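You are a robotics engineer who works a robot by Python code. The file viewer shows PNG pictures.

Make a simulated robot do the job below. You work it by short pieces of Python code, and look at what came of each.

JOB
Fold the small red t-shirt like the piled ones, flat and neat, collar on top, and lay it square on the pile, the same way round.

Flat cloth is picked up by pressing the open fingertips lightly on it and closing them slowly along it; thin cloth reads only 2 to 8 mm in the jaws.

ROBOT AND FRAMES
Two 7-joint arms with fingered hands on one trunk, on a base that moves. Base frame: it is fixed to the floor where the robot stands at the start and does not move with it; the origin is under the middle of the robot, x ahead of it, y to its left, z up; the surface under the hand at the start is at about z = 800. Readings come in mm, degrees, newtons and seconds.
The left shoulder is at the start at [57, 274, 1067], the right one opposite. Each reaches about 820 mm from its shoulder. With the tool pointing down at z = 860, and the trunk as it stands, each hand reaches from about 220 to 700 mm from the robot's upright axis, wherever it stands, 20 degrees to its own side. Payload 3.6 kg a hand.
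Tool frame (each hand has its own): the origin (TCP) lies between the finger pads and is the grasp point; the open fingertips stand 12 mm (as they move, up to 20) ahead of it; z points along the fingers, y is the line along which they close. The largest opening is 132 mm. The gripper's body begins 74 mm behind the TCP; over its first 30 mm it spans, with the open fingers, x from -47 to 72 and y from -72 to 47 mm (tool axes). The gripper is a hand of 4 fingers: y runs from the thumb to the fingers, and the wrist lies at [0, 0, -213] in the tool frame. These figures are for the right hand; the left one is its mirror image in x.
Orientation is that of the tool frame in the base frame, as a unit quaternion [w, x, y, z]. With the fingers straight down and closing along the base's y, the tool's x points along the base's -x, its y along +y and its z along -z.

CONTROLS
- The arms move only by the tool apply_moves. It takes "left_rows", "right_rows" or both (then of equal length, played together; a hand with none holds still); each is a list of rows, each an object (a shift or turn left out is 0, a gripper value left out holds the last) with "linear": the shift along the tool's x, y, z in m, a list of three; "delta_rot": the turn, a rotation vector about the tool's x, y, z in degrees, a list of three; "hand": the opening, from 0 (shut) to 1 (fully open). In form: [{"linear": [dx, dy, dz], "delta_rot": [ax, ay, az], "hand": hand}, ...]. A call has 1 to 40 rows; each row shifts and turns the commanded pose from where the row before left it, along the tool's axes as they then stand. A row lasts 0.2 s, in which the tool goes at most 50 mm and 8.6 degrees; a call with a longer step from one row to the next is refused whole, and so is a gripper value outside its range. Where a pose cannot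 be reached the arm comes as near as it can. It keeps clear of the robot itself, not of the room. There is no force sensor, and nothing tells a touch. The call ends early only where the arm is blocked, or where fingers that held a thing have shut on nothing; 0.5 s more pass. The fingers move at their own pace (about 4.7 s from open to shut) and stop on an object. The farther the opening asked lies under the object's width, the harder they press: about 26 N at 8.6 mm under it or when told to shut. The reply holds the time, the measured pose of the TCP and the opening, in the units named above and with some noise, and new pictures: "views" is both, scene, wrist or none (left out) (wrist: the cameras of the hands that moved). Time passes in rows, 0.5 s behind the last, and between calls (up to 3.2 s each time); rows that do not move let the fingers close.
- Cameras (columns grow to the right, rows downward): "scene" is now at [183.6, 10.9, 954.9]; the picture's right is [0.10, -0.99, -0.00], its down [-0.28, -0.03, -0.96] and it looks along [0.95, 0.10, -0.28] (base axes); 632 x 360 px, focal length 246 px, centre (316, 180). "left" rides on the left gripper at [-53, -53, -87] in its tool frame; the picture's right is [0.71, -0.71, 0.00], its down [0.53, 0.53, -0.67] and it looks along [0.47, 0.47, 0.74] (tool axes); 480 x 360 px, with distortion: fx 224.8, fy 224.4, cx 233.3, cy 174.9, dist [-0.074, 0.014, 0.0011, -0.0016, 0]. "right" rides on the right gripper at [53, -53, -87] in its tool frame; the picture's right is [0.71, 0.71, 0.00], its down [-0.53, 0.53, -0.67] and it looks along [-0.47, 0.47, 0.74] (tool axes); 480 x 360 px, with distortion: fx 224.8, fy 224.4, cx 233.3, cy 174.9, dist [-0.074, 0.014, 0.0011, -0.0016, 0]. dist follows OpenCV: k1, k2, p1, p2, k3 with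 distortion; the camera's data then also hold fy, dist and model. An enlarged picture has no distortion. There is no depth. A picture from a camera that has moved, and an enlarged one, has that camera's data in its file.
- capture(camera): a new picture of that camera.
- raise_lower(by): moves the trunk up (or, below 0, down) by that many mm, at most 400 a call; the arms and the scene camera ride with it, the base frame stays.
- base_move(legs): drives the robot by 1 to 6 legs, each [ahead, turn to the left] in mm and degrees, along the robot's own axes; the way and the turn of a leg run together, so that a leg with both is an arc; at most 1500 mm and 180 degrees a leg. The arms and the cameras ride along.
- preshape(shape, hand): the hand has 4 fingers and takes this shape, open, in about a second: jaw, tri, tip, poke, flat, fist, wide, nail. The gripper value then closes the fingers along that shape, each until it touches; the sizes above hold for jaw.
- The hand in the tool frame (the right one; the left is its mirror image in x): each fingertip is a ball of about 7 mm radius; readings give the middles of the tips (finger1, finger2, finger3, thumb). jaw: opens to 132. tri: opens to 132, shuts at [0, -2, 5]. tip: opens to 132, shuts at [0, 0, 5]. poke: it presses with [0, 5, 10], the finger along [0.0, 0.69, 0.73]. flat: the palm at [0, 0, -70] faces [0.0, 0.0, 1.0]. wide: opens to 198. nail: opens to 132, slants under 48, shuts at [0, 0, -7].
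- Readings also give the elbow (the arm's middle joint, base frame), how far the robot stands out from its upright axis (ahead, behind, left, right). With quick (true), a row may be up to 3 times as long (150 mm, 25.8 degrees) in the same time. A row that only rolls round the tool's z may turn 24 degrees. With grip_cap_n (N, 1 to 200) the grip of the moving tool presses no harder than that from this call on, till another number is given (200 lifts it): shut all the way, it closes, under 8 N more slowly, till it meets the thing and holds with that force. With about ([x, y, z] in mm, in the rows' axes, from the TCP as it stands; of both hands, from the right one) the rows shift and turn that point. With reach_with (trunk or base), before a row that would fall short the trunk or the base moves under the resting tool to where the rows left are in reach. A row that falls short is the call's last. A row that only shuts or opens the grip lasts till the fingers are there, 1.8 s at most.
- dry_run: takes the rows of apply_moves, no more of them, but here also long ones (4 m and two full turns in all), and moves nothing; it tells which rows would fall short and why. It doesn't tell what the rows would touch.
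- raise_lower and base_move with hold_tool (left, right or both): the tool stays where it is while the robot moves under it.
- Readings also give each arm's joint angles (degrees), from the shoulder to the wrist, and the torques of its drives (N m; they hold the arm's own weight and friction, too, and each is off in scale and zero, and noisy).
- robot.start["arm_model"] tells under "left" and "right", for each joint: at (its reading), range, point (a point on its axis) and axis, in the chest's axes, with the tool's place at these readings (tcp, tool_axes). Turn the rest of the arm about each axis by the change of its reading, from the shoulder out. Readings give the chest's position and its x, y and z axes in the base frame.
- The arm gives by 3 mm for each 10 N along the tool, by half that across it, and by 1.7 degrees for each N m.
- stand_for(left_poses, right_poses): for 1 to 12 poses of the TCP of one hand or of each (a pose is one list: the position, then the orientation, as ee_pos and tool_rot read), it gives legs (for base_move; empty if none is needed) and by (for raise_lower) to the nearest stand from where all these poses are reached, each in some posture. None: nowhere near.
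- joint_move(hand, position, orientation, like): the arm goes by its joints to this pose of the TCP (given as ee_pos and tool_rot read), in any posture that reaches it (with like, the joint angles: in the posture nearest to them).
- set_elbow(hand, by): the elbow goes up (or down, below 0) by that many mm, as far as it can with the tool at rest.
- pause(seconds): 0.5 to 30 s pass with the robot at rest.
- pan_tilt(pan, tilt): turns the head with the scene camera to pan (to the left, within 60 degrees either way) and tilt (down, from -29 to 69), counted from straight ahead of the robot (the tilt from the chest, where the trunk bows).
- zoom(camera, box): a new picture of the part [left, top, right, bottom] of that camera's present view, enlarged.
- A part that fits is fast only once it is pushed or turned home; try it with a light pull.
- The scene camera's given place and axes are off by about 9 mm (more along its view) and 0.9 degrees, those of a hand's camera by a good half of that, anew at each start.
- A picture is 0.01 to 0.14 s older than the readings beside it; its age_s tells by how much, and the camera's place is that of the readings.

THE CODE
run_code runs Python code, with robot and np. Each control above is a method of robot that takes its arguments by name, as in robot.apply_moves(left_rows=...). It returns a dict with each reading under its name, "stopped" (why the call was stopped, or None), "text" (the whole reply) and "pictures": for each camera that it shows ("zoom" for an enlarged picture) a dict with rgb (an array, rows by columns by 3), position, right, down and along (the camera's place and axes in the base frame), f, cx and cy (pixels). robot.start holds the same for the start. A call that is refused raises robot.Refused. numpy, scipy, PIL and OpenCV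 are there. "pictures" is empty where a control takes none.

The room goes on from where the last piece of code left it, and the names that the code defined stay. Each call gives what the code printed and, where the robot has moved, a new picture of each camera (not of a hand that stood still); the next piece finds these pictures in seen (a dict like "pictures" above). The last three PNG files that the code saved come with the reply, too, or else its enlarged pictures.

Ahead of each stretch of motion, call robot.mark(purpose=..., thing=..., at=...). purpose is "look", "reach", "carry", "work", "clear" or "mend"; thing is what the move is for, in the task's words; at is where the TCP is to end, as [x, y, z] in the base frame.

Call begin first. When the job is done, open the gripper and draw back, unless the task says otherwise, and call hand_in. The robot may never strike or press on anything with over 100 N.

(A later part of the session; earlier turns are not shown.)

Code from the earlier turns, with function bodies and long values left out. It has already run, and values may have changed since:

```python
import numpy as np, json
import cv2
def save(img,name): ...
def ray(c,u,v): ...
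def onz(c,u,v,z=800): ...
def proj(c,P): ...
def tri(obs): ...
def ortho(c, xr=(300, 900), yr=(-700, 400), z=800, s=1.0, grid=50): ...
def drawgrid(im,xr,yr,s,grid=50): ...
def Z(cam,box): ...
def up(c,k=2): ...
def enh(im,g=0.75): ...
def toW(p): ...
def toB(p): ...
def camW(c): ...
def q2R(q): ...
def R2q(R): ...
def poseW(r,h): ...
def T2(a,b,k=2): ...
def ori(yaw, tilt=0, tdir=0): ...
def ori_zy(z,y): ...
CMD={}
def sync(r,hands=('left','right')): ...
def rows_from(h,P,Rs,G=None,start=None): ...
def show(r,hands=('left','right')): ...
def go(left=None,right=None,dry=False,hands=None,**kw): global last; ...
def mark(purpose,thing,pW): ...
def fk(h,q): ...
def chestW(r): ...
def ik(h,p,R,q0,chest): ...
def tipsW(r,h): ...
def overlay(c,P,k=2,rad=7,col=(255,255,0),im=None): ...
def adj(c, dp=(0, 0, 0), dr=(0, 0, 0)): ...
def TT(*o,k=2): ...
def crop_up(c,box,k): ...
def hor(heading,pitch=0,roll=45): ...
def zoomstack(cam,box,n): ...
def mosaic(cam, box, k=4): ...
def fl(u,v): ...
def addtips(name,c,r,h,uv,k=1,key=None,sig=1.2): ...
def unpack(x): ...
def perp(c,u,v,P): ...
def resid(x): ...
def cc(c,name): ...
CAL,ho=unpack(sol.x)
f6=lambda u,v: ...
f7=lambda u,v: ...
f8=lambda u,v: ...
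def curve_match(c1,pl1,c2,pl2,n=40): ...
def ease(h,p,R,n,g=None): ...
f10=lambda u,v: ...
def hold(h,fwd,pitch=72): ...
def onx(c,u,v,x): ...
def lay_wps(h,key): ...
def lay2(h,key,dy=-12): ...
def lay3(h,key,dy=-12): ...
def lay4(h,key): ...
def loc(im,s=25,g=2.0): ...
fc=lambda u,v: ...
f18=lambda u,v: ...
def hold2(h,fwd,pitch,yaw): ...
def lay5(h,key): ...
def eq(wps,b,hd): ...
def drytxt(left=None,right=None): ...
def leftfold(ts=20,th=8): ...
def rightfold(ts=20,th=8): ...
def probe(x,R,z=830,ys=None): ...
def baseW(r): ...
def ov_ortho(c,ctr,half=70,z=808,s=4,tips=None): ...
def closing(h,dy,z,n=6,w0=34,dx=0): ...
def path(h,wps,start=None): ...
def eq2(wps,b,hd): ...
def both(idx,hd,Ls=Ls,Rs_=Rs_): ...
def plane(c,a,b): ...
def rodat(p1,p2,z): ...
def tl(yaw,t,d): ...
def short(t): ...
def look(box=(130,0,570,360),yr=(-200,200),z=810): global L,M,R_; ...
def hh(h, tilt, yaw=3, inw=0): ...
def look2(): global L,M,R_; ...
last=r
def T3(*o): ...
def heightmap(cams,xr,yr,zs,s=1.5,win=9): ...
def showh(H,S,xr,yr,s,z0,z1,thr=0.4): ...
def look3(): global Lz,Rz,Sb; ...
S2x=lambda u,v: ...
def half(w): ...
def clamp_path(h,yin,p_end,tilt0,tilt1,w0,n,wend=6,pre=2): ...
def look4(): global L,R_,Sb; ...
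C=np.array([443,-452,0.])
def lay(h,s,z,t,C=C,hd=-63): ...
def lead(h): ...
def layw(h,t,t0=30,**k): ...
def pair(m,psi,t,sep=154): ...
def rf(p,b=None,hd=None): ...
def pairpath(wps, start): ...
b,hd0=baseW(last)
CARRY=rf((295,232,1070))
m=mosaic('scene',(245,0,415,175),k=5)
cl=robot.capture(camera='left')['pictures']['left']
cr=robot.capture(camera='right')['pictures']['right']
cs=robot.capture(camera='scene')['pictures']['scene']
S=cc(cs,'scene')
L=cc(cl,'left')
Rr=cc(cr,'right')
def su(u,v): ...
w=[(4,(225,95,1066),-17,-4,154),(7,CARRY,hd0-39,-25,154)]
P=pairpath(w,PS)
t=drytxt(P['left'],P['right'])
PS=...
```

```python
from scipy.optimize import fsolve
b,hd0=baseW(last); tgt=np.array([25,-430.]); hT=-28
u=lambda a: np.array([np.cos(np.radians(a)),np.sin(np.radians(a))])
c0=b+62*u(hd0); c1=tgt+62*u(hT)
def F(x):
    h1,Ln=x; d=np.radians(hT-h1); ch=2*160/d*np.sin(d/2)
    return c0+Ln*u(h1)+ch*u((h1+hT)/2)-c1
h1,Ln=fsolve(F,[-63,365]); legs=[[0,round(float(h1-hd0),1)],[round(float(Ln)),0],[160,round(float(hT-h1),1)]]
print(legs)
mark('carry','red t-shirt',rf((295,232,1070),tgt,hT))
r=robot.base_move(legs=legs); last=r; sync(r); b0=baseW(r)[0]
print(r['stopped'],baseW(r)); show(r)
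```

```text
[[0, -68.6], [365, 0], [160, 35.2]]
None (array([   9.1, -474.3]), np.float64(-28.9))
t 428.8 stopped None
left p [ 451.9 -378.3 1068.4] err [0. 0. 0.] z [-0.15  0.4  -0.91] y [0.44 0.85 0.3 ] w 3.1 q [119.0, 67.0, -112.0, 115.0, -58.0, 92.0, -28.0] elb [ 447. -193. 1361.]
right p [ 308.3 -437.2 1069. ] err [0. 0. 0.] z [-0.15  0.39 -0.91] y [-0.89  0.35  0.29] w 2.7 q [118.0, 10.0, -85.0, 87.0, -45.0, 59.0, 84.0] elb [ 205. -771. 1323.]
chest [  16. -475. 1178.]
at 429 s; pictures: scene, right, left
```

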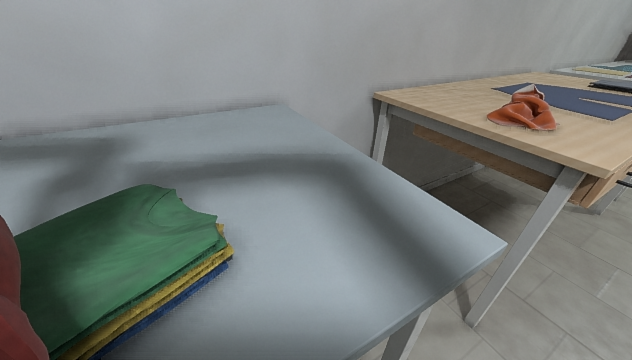

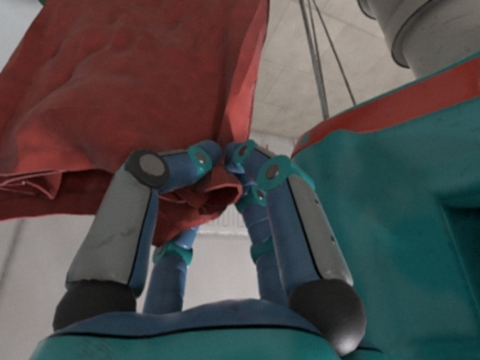

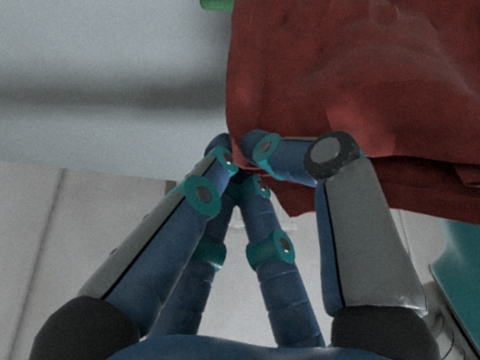

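```python
mark('look','pile of t-shirts',CMD['right'][0])
r=robot.pan_tilt(pan=36,tilt=42); last=r
print(r['stopped'],r['head pan, tilt'])
cs=r['pictures']['scene']; S=cc(cs,'scene'); print(S['position'],camW(cs)['position'])
im=cv2.resize(cs['rgb'],None,fx=2.5,fy=2.5,interpolation=cv2.INTER_CUBIC).copy()
for p in [(472,-321),(316,-394),(567,-500),(404,-572),(537,-524),(448,-568)]:
    uv=proj(S,np.array(p+(853,)))*2.5+0.75; cv2.circle(im,tuple(int(v) for v in uv),4,(255,255,0),1)
save(im,'s.png')
```

```text
None [36.1, 42.1]
[ 175.96210486 -502.11455358 1048.15721115] [ 171.18341122 -498.3492046  1051.4       ]
at 430 s; pictures: scene, s.png
```

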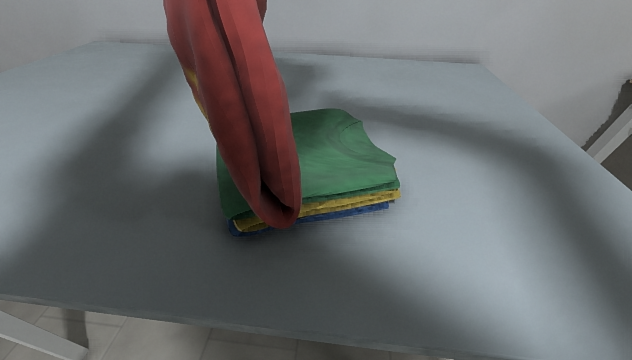

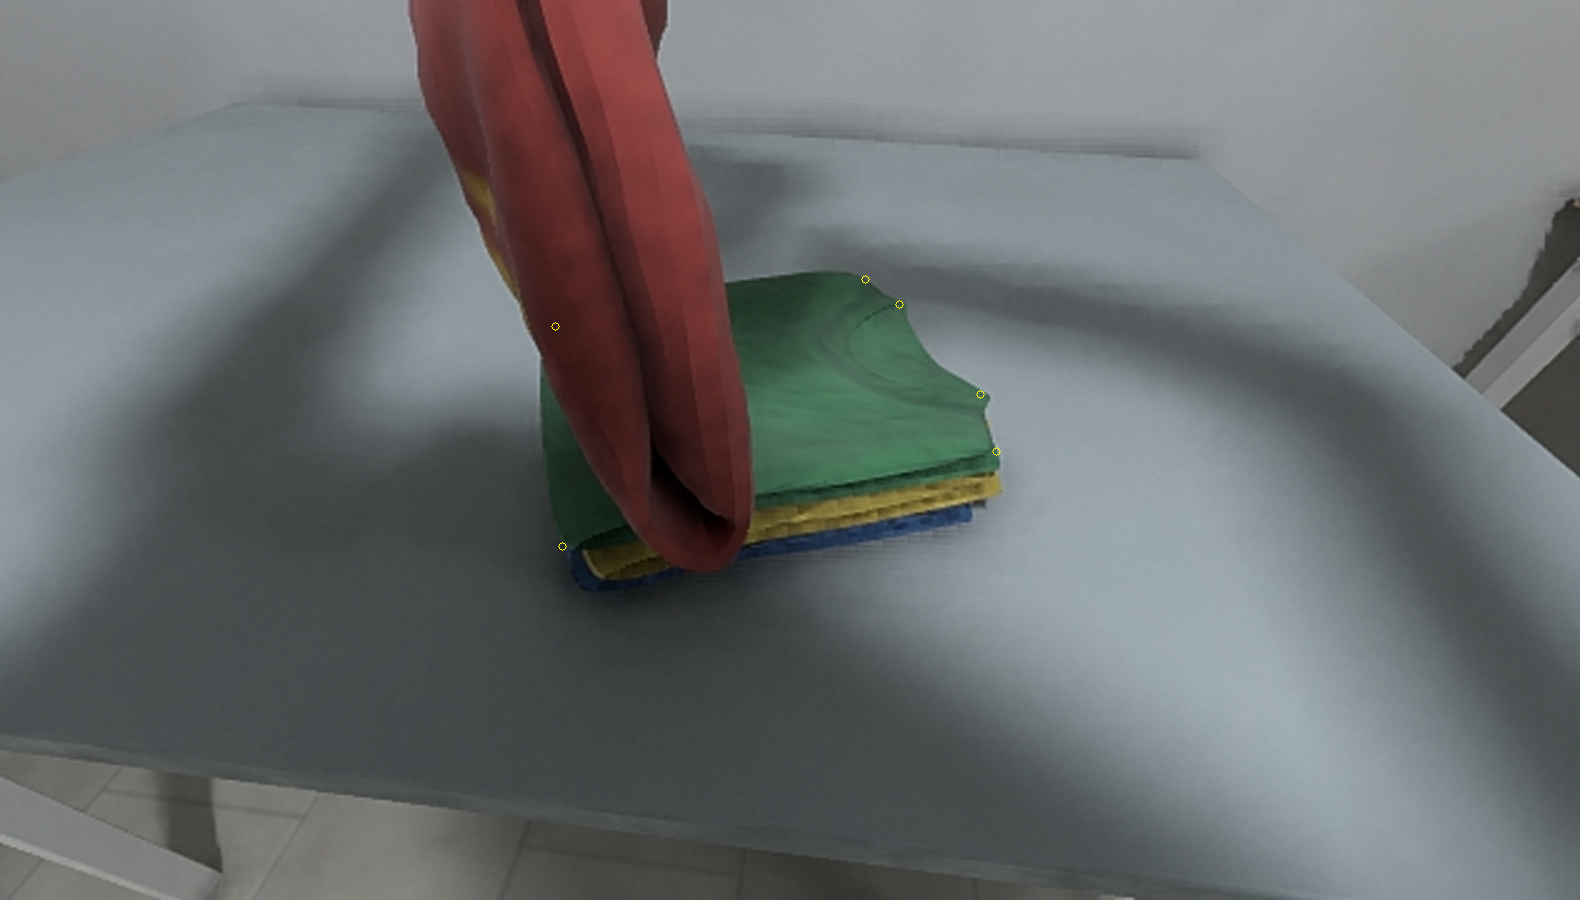

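```python
hdP=-63.
dP=np.array([np.cos(np.radians(hdP)),np.sin(np.radians(hdP)),0]); lP=np.array([-dP[1],dP[0],0])
def toP(p): q=np.asarray(p,float)-C; return np.array([q@dP,q@lP,q[2]])
def frP(a,b,z): return C+a*dP+b*lP+np.array([0,0,z])
def onlat(c,u,v,b):
    dd=ray(c,u,v); p=np.asarray(c['position']); t=(b-(p-C)@lP)/(dd@lP); return toP(p+t*dd)
def mos(box,k=4):
    m=mosaic('scene',box,k); return adj(m,*CAL['scene'])
M=mos((150,0,420,250),4)
save(M['rgb'],'m.png')
print('cam',toP(M['position']).round())
for h in ('left','right'): print(h,toP(CMD[h][0]).round(1))
cl=robot.capture(camera='left')['pictures']['left']; cr=robot.capture(camera='right')['pictures']['right']
L=cc(cl,'left');Rr=cc(cr,'right')
save(np.hstack([cv2.resize(c['rgb'],None,fx=2,fy=2,interpolation=cv2.INTER_CUBIC) for c in (cl,cr)]),'h.png')
```

```text
cam [ -77. -261. 1048.]
left [ -61.6   41.4 1068.4]
right [ -74.3 -113.3 1069. ]
at 432 s; pictures: m.png, h.png
```

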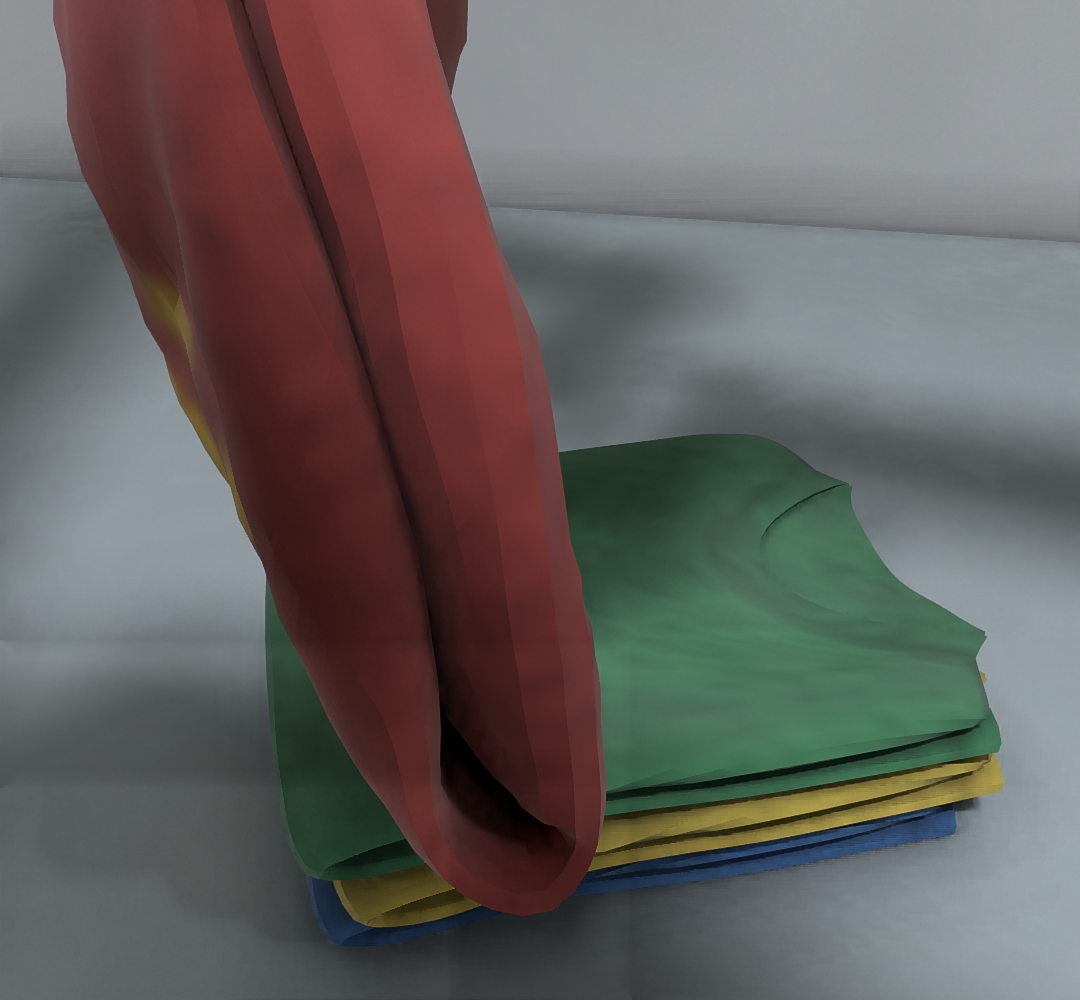

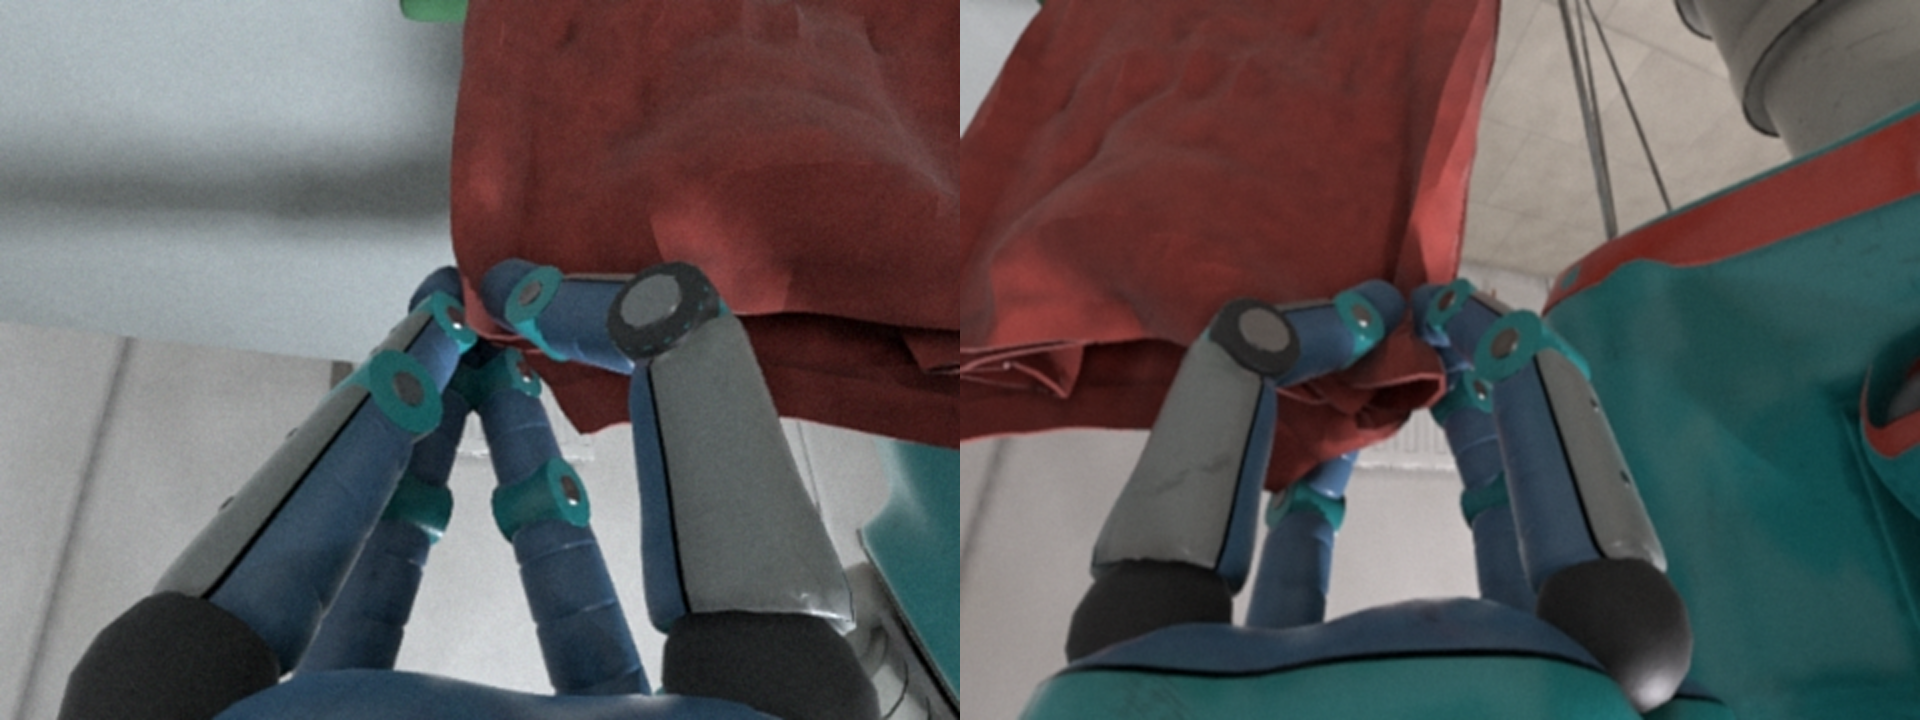

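```python
for n,(u_,v_) in {'bottom':(530,914),'bottom hem side':(598,840),'bottom front side':(420,860),'mid hem':(545,350),'mid gap':(360,350),'mid front':(200,350),'top gap':(243,0),'top hem':(430,0),'top front':(130,0),'inner':(520,845)}.items():
    print(n,[onlat(M,u_,v_,b_).round() for b_ in (-120,-128)])
print('pile')
for n,(u_,v_,z_) in {'fold near':(305,870,850),'fold left':(267,600,850),'collar near':(982,718,853),'hem near':(1000,745,845),'tip near':(986,634,853),'tip far':(851,487,853),'far corner':(770,438,856),'far edge':(565,452,856),'near edge':(610,788,853),'blue fold':(335,945,803),'blue end':(955,833,801),'yellow end':(1002,790,820)}.items():
    print(n,toP(onz(M,u_,v_,z_)).round())
```

```text
bottom [array([ -58., -120.,  858.]), array([ -59., -128.,  869.])]
bottom hem side [array([ -41., -120.,  879.]), array([ -43., -128.,  888.])]
bottom front side [array([ -80., -120.,  886.]), array([ -79., -128.,  895.])]
mid hem [array([ -46., -120.,  990.]), array([ -48., -128.,  994.])]
mid gap [array([ -72., -120.,  993.]), array([ -73., -128.,  996.])]
mid front [array([ -92., -120.,  995.]), array([ -92., -128.,  998.])]
top gap [array([ -78., -120., 1033.]), array([ -78., -128., 1033.])]
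top hem [array([ -57., -120., 1032.]), array([ -58., -128., 1033.])]
top front [array([ -89., -120., 1033.]), array([ -88., -128., 1034.])]
inner [array([ -58., -120.,  883.]), array([ -59., -128.,  893.])]
pile
fold near [-108.  -83.  850.]
fold left [-113.   40.  850.]
collar near [ 86. -87. 853.]
hem near [ 92. -92. 845.]
tip near [110. -52. 853.]
tip far [111.  49. 853.]
far corner [ 94.  92. 856.]
far edge [  7. 103. 856.]
near edge [-27. -82. 853.]
blue fold [-109.  -73.  803.]
blue end [ 90. -88. 801.]
yellow end [101. -90. 820.]
at 432 s; pictures: none, as the robot has not moved
```

```python
def onal(c,u,v,a):
    dd=ray(c,u,v); p=np.asarray(c['position']); t=(a-(p-C)@dP)/(dd@dP); return toP(p+t*dd)
print('Rcam',toP(Rr['position']).round(),'Lcam',toP(L['position']).round())
for u_,v_ in [(269,0),(256,65),(249,135)]: print('R edge',[onal(Rr,u_,v_,a).round() for a in (-50,-60,-75)])
for u_,v_ in [(233,0),(226,90),(227,130)]: print('L edge',[onal(L,u_,v_,a).round() for a in (-35,-45,-60)])
for u_,v_ in [(41,0),(0,68)]: print('L edge from R',[onal(Rr,u_,v_,a).round() for a in (-35,-45,-60)])
print('green corner in L',toP(onz(L,201,6,850)).round(), toP(onz(L,230,11,850)).round())
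print(proj(L,frP(-113,90,850)),proj(L,frP(-110,100,850)))
zl=Z('left',(150,0,310,120)); zr=Z('right',(190,0,350,120))
save(np.hstack([zl['rgb'],zr['rgb']]),'z.png')
```

```text
Rcam [  30. -128. 1116.] Lcam [  34.   31. 1113.]
R edge [array([ -50., -143.,  964.]), array([ -60., -145.,  945.]), array([ -75., -148.,  917.])]
R edge [array([ -50., -132., 1021.]), array([ -60., -133., 1009.]), array([ -75., -133.,  992.])]
R edge [array([ -50., -127., 1063.]), array([ -60., -127., 1056.]), array([ -75., -127., 1046.])]
L edge [array([-35.,  40., 981.]), array([-45.,  41., 962.]), array([-60.,  43., 933.])]
L edge [array([ -35.,   43., 1046.]), array([ -45.,   44., 1036.]), array([ -60.,   47., 1022.])]
L edge [array([ -35.,   42., 1066.]), array([ -45.,   44., 1059.]), array([ -60.,   46., 1048.])]
L edge from R [array([-35.,   4., 955.]), array([-45.,  24., 930.]), array([-60.,  55., 893.])]
L edge from R [array([ -35.,    2., 1018.]), array([ -45.,   22., 1003.]), array([-60.,  53., 981.])]
green corner in L [-105.   85.  850.] [-114.   54.  850.]
[198.29267923  13.76616682] [188.95013465  12.28652981]
at 432 s; pictures: z.png
```

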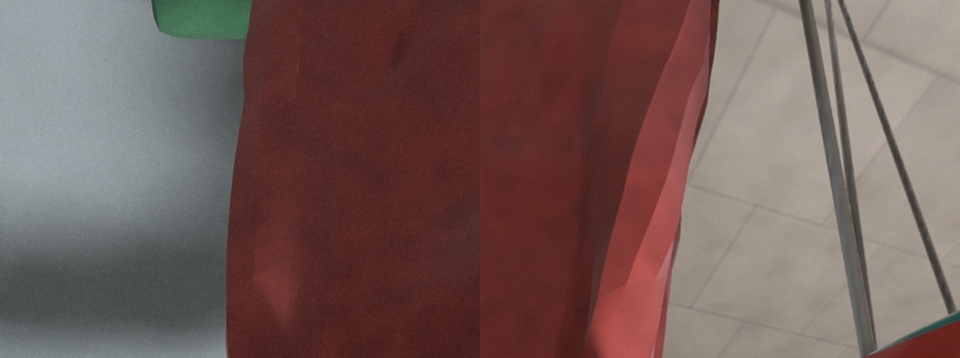

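```python
m0=adj(m,*CAL['scene'])
def onx(c,u,v,x):
    dd=ray(c,u,v); p=np.asarray(c['position']); return p+dd*(x-p[0])/dd[0]
print('hang L',[onx(m0,210,760,x).round() for x in (365,380)],'R',[onx(m0,691,748,x).round() for x in (348,363)],'mid',onx(m0,450,776,364).round())
print('tips',onx(m0,184,168,320).round(),onx(m0,530,146,305).round())
def hp(h,a,b,z,t,psi=-65):
    return frP(a,b,z), ori((135 if h=='left' else 225)+psi-2,-t,psi-2)
def wp2(n,aL,aR,bm,z,t,psi=-65,dz=0,sep=153,g=0):
    return (n,)+hp('left',aL,bm+sep/2,z+dz,t,psi)+(g,), (n,)+hp('right',aR,bm-sep/2,z,t,psi)+(g,)
def both(ws): return [w[0] for w in ws],[w[1] for w in ws]
for a0,t0,z0 in [(-115,35,1045),(-110,45,1045),(-100,50,1045),(-95,55,1040),(-100,45,1060),(-90,45,1045)]:
    ws=[wp2(5,a0+3,a0,13,z0,t0),wp2(4,-20,-25,13,985,(t0+45)/2),wp2(4,73,63,13,888,45)]
    print(a0,t0,z0,short(drytxt(*both(ws))))
```

```text
hang L [array([365.,  83., 848.]), array([380.,  87., 840.])] R [array([ 348., -100.,  875.]), array([ 363., -103.,  868.])] mid [364. -13. 849.]
tips [ 320.   74. 1054.] [ 305.  -22. 1062.]
-115 35 1045 right:row 2, 3, 4 (row 2: meet the robot's body; short by 17.0 mm and 2.0 degrees
-110 45 1045 right:row 3 (row 3: meet the robot's body; short by 12.0 mm and 4.0 degrees
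-100 50 1045 ok
-95 55 1040 ok
-100 45 1060 ok
-90 45 1045 ok
at 432 s; pictures: scene
```

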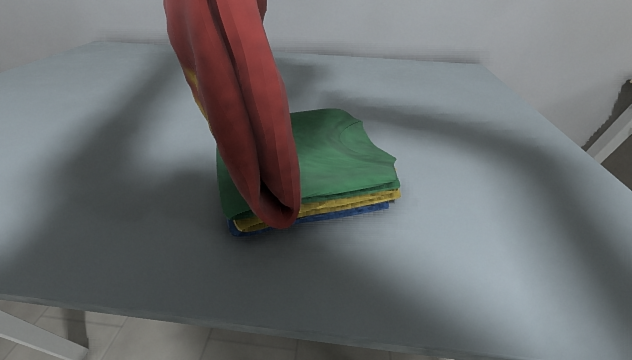

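```python
for a0,t0 in [(-105,45),(-110,48),(-115,48),(-120,48),(-112,55)]:
    ws=[wp2(3,-78,-84,-8,1064,38,-66,dz=6),wp2(4,a0+1,a0,8,1048,t0,-63.5,dz=13),wp2(3,a0+12,a0+10,8,1020,t0,-63.5,dz=13),wp2(4,-12,-20,8,985,t0,-65,dz=8),wp2(4,76,63,8,888,46,-67)]
    P=[path(h,w) for h,w in zip(('left','right'),both(ws))]
    print(a0,t0,short(drytxt(*both(ws))), [round(float(np.max(np.linalg.norm(np.diff(p[0],axis=0),axis=1)))) for p in P])
```

```text
-105 45 ok [40, 38]
-110 48 ok [40, 37]
-115 48 ok [40, 37]
-120 48 right:row 6 (row 6: meet the robot's body; short by 12.0 mm and 3.0 degrees [39, 37]
-112 55 ok [40, 37]
at 432 s; pictures: scene
```

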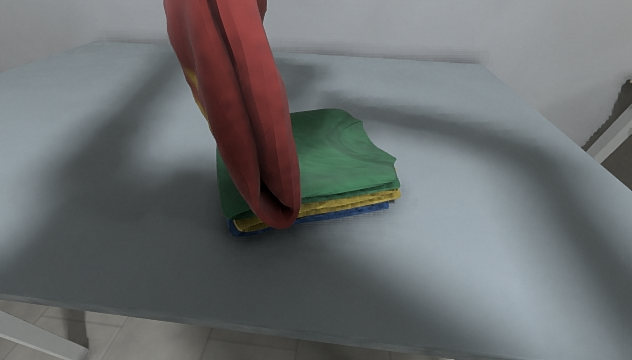

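```python
ws=[wp2(3,-78,-84,-8,1064,38,-66,dz=6),wp2(4,-106,-108,8,1046,48,-63.5,dz=13)]
mark('carry','red t-shirt',frP(-107,8,1050))
r=go(*both(ws))
M=mos((150,0,420,250),4); save(M['rgb'],'m.png')
cl=robot.capture(camera='left')['pictures']['left']; cr=robot.capture(camera='right')['pictures']['right']
L=cc(cl,'left');Rr=cc(cr,'right')
for h in ('left','right'): print(h,toP(poseW(r,h)[0]).round(1))
```

```text
left 7 rows, max step 12.0 mm 4.3 deg
right 7 rows, max step 12.0 mm 4.5 deg
t 433.4 stopped None
left p [ 470.6 -320.2 1059. ] err [ 0.5 -1.   0. ] z [-0.3   0.68 -0.67] y [0.44 0.72 0.53] w 3.2 q [113.0, 62.0, -119.0, 106.0, -56.0, 107.0, -32.0] elb [ 465. -217. 1338.]
right p [ 333.8 -387.6 1045.8] err [ 0.9 -0.7 -0.2] z [-0.31  0.68 -0.67] y [-0.84  0.14  0.53] w 2.9 q [100.0, 1.0, -79.0, 71.0, -40.0, 60.0, 65.0] elb [ 228. -763. 1217.]
chest [  16. -476. 1178.]
left [-104.9   84.5 1059. ]
right [-107.   -68.  1045.8]
at 436 s; pictures: scene, right, left, m.png
```

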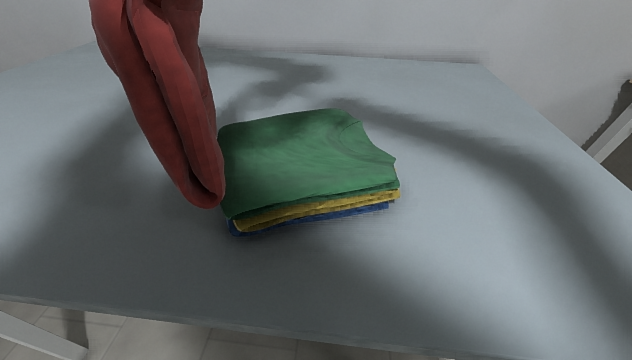

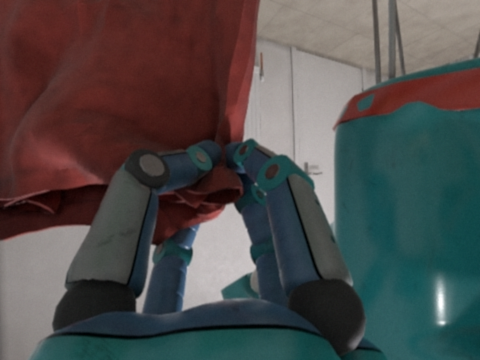

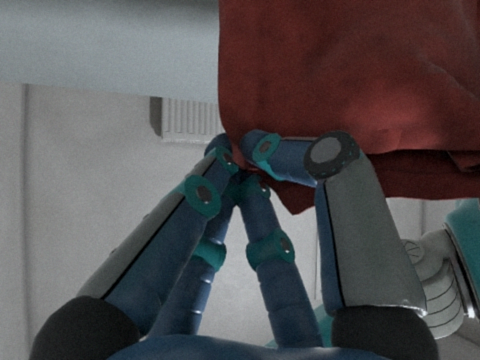

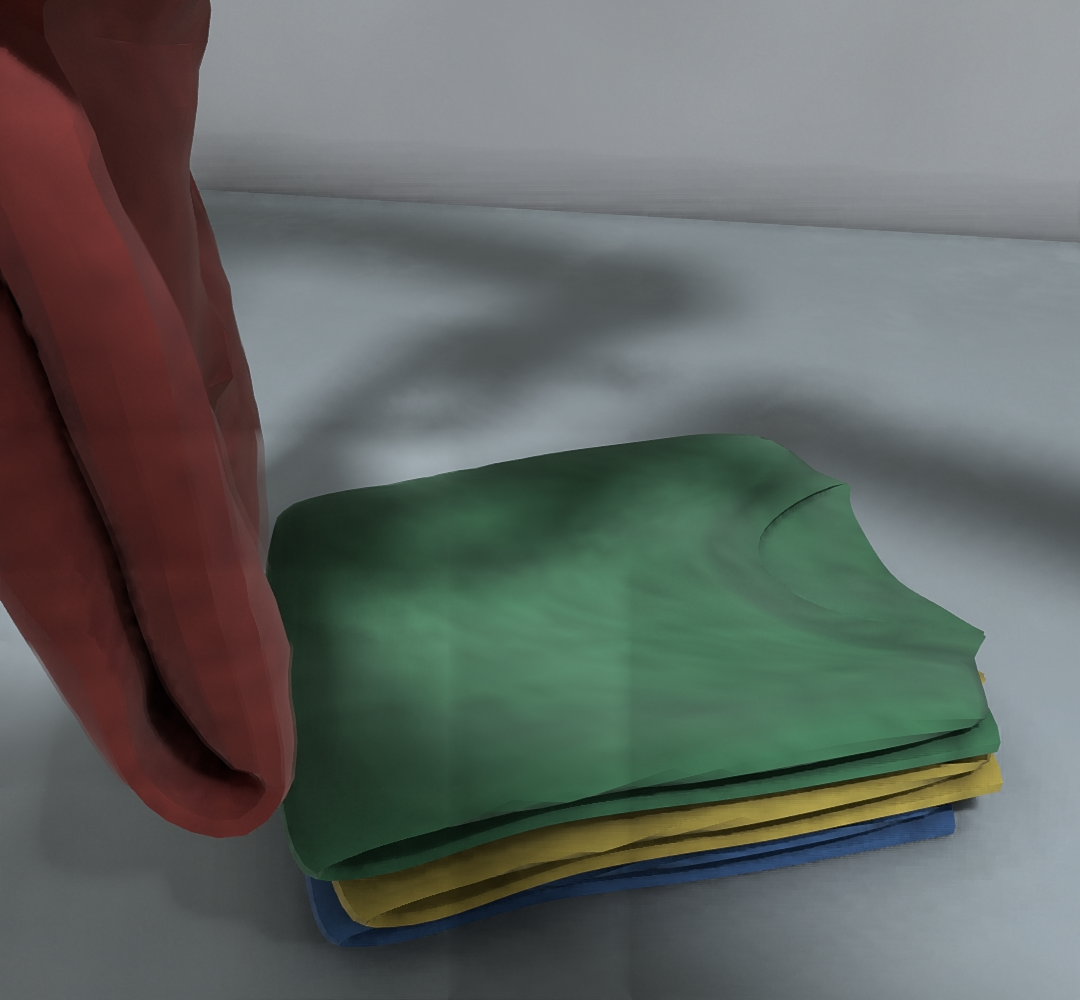

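```python
for n,(u_,v_) in {'bottom':(228,837),'bottom hem side':(296,740),'bottom front side':(125,790)}.items():
    print(n,[onlat(M,u_,v_,b_).round() for b_ in (-88,-96)])
print('far hem side',onlat(M,265,480,88).round())
print('Rcam',toP(Rr['position']).round(),'Lcam',toP(L['position']).round())
for u_,v_ in [(259,0),(251,70),(243,135)]: print('R edge',[onal(Rr,u_,v_,a).round() for a in (-110,-120,-135)])
for u_,v_ in [(220,0),(218,80),(222,128)]: print('L edge',[onal(L,u_,v_,a).round() for a in (-105,-115,-130)])
for n,(u_,v_,z_) in {'far fold corner':(280,512,850),'far edge':(450,473,853),'far edge2':(600,445,856),'far corner':(765,437,853),'near1':(325,868,851),'near2':(450,828,853),'near3':(700,770,853),'near4':(960,722,853)}.items():
    print(n,toP(onz(M,u_,v_,z_)).round())
```

```text
bottom [array([-121.,  -88.,  872.]), array([-119.,  -96.,  880.])]
bottom hem side [array([-100.,  -88.,  897.]), array([-99., -96., 904.])]
bottom front side [array([-136.,  -88.,  893.]), array([-133.,  -96.,  900.])]
far hem side [-107.   88.  869.]
Rcam [   8.  -77. 1047.] Lcam [  -0.   81. 1063.]
R edge [array([-110.,  -88.,  950.]), array([-120.,  -89.,  942.]), array([-135.,  -90.,  930.])]
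R edge [array([-110.,  -83.,  991.]), array([-120.,  -83.,  986.]), array([-135.,  -84.,  979.])]
R edge [array([-110.,  -78., 1026.]), array([-120.,  -78., 1024.]), array([-135.,  -78., 1021.])]
L edge [array([-105.,   93.,  976.]), array([-115.,   94.,  968.]), array([-130.,   96.,  955.])]
L edge [array([-105.,   93., 1017.]), array([-115.,   95., 1013.]), array([-130.,   97., 1006.])]
L edge [array([-105.,   91., 1040.]), array([-115.,   92., 1038.]), array([-130.,   94., 1035.])]
far fold corner [-106.   98.  850.]
far edge [-39. 104. 853.]
far edge2 [ 23. 105. 856.]
far corner [ 95.  98. 853.]
near1 [-103.  -85.  851.]
near2 [-71. -83. 853.]
near3 [ -1. -83. 853.]
near4 [ 79. -87. 853.]
at 436 s; pictures: none, as the robot has not moved
```

```python
ws=[wp2(2,-101,-103,8,1024,48,-63.5,dz=13),wp2(3,-55,-60,8,1006,48,-64.5,dz=11),wp2(3,6,-2,8,970,48,-65.5,dz=8),wp2(3,50,39,8,924,48,-66.5,dz=4),wp2(3,70,57,8,890,48,-67)]
t=drytxt(*both(ws)); print(t[:500])
if 'every row' in t:
    mark('carry','red t-shirt',frP(63,8,890))
    r=go(*both(ws))
    M=mos((180,40,480,260),4); save(M['rgb'],'m.png')
    cl=robot.capture(camera='left')['pictures']['left']; cr=robot.capture(camera='right')['pictures']['right']
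    L=cc(cl,'left');Rr=cc(cr,'right')
    for h in ('left','right'): print(h,toP(poseW(r,h)[0]).round(1))
```

```text
every row is in reach
left 14 rows, max step 25.6 mm 0.3 deg
right 14 rows, max step 24.2 mm 0.3 deg
t 441.1 stopped None
left p [ 551.4 -476.4  889.8] err [ 1.4 -0.4 -0.2] z [-0.26  0.7  -0.67] y [0.49 0.69 0.53] w 3.2 q [87.0, 18.0, -116.0, 39.0, -64.0, 109.0, -54.0] elb [ 451. -414. 1158.]
right p [ 408.2 -534.4  889.5] err [ 0.4 -0.5 -0.5] z [-0.26  0.7  -0.67] y [-0.83  0.19  0.52] w 2.9 q [81.0, 3.0, -85.0, 47.0, -43.0, 72.0, 39.0] elb [ 212. -801. 1116.]
chest [  17. -475. 1177.]
left [ 71.   85.6 889.8]
right [ 57.6 -68.4 889.5]
at 443 s; pictures: scene, right, left, m.png
```

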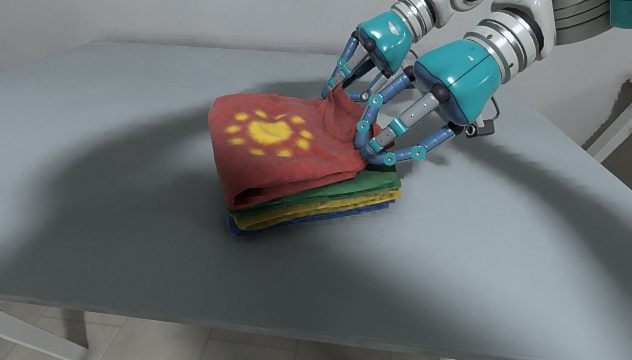

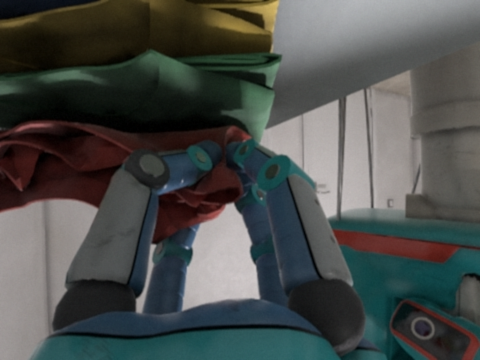

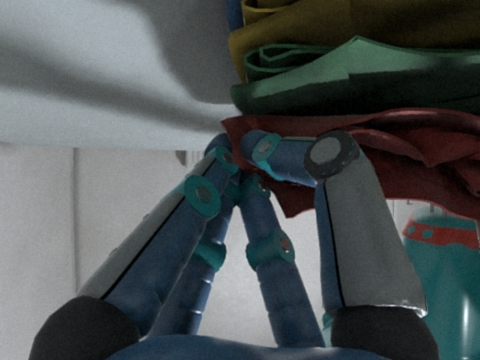

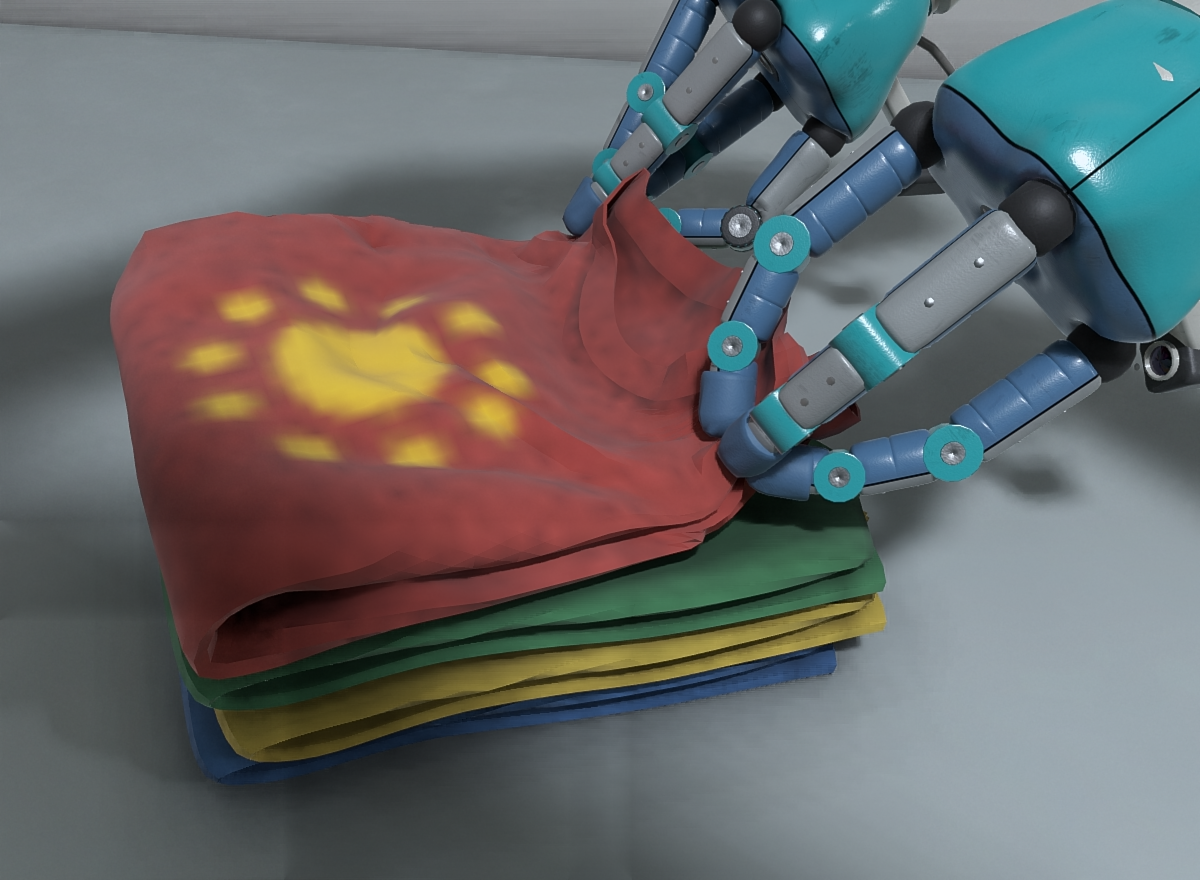

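```python
zl=cc(Z('left',(170,0,370,150)),'left'); zr=cc(Z('right',(130,20,330,170)),'right')
def gain(a,g=1.8): return np.clip(255*(a/255.)**(1/g),0,255).astype(np.uint8)
save(np.hstack([cv2.resize(gain(c['rgb']),None,fx=2,fy=2,interpolation=cv2.INTER_CUBIC) for c in (zl,zr)]),'z.png')
for n,(u_,v_,zs) in {'red near bottom 1':(205,677,(855,860)),'red near bottom 2':(450,612,(858,863)),'red near bottom 3':(700,545,(862,872)),'red near top':(480,570,(870,878)),'red far corner':(148,232,(875,885)),'red far':(350,216,(880,890)),'red far 2':(530,240,(875,885)),'fold sil':(111,320,(870,880)),'fold sil2':(150,540,(870,880)),'green near 1':(450,648,(851,856)),'green near 2':(860,562,(851,856))}.items():
    print(n,[toP(onz(M,u_,v_,z_)).round() for z_ in zs])
print('Rcam',toP(Rr['position']).round(),'Lcam',toP(L['position']).round())
print('green corner R', [onal(Rr,281,56,a).round() for a in (92,)],onal(Rr,272,92,88).round(), 'red R edge',[onal(Rr,250,135,a).round() for a in (40,55)])
print('green corner L', onal(L,232,88,92).round(),onal(L,245,55,95).round(),'blue',onal(L,228,20,90).round(), 'red L edge',[onal(L,221,121,a).round() for a in (50,65)])
print('tips',[toP(p).round() for p in tipsW(last,'left')],[toP(p).round() for p in tipsW(last,'right')])
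```

```text
red near bottom 1 [array([-101.,  -79.,  855.]), array([-101.,  -84.,  860.])]
red near bottom 2 [array([-37., -78., 858.]), array([-38., -83., 863.])]
red near bottom 3 [array([ 37., -77., 862.]), array([ 31., -87., 872.])]
red near top [array([-28., -77., 870.]), array([-30., -85., 878.])]
red far corner [array([-102.,  147.,  875.]), array([-100.,  124.,  885.])]
red far [array([-23., 129., 880.]), array([-27., 106., 890.])]
red far 2 [array([ 43.,  99., 875.]), array([ 36.,  78., 885.])]
fold sil [array([-118.,   88.,  870.]), array([-116.,   68.,  880.])]
fold sil2 [array([-110.,  -39.,  870.]), array([-108.,  -52.,  880.])]
green near 1 [array([-39., -85., 851.]), array([-40., -89., 856.])]
green near 2 [array([ 86., -88., 851.]), array([ 82., -92., 856.])]
Rcam [172. -84. 891.] Lcam [176.  75. 894.]
green corner R [array([ 92., -94., 848.])] [ 88. -91. 860.] red R edge [array([ 40., -81., 867.]), array([ 55., -82., 870.])]
green corner L [ 92.  85. 861.] [ 95.  80. 850.] blue [ 90.  87. 832.] red L edge [array([ 50.,  96., 863.]), array([ 65.,  94., 867.])]
tips [array([ 67.,  90., 880.]), array([ 64.,  88., 886.]), array([ 60.,  83., 886.]), array([ 73.,  76., 880.])] [array([ 56., -73., 881.]), array([ 48., -74., 889.]), array([ 49., -61., 891.]), array([ 60., -62., 880.])]
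at 447 s; pictures: z.png
```

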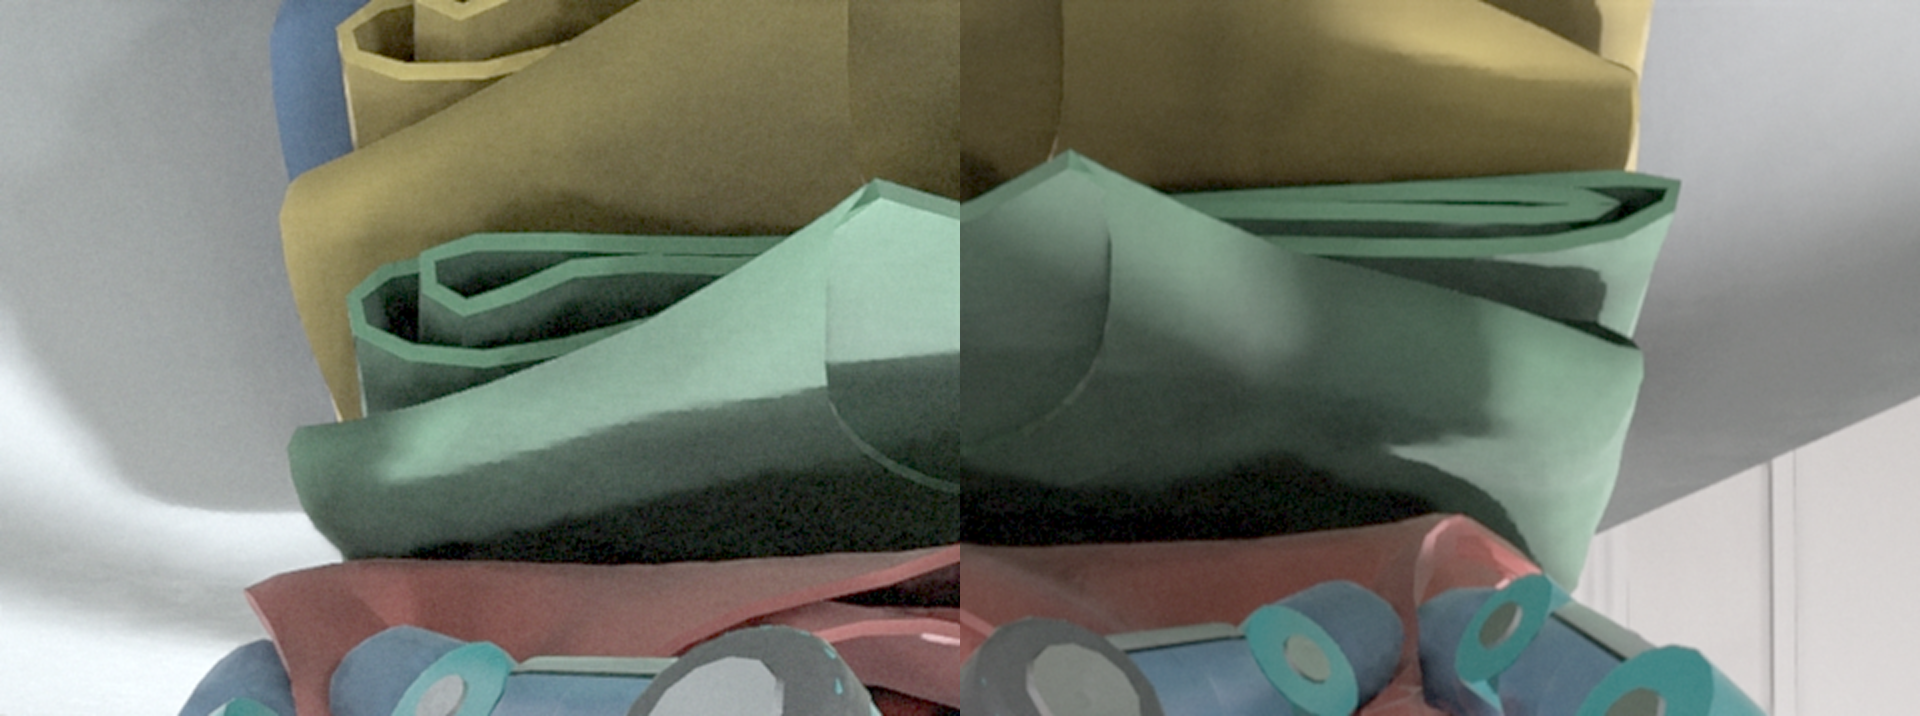

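```python
ws=[wp2(3,75,62,-1,887,48,-67)]
w2=[wp2(1,75,62,-1,887,48,-67,g=40)]
w3=[wp2(3,100,88,-1,897,40,-67,g=40,sep=158),wp2(3,122,112,-1,935,30,-67,g=40,sep=165)]
t=drytxt(*both(ws+w2+w3)); print(t[:600])
if 'every row' in t:
    mark('carry','red t-shirt',frP(68,-1,887))
    r=go(*both(ws))
    M=mos((180,40,480,260),4); save(M['rgb'],'m.png')
    cl=robot.capture(camera='left')['pictures']['left']; cr=robot.capture(camera='right')['pictures']['right']
    L=cc(cl,'left');Rr=cc(cr,'right')
    zl=cc(Z('left',(170,0,370,150)),'left'); zr=cc(Z('right',(130,20,330,170)),'right')
    save(np.hstack([cv2.resize(gain(c['rgb']),None,fx=2,fy=2,interpolation=cv2.INTER_CUBIC) for c in (zl,zr)]),'z.png')
    for h in ('left','right'): print(h,toP(poseW(r,h)[0]).round(1))
```

```text
every row is in reach
left 3 rows, max step 3.6 mm 0.0 deg
right 3 rows, max step 3.6 mm 0.0 deg
t 451.4 stopped None
left p [ 546.  -485.3  887.3] err [ 1.7 -0.8  0.3] z [-0.26  0.7  -0.67] y [0.49 0.69 0.53] w 3.2 q [87.0, 16.0, -116.0, 37.0, -63.0, 109.0, -54.0] elb [ 446. -421. 1153.]
right p [ 403.3 -542.4  886.5] err [ 1.2  0.  -0.5] z [-0.26  0.7  -0.67] y [-0.83  0.19  0.52] w 2.9 q [80.0, 5.0, -85.0, 50.0, -44.0, 71.0, 39.0] elb [ 209. -813. 1115.]
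chest [  17. -475. 1177.]
left [ 76.5  76.6 887.3]
right [ 62.5 -76.4 886.5]
at 454 s; pictures: scene, right, left, m.png, z.png
```

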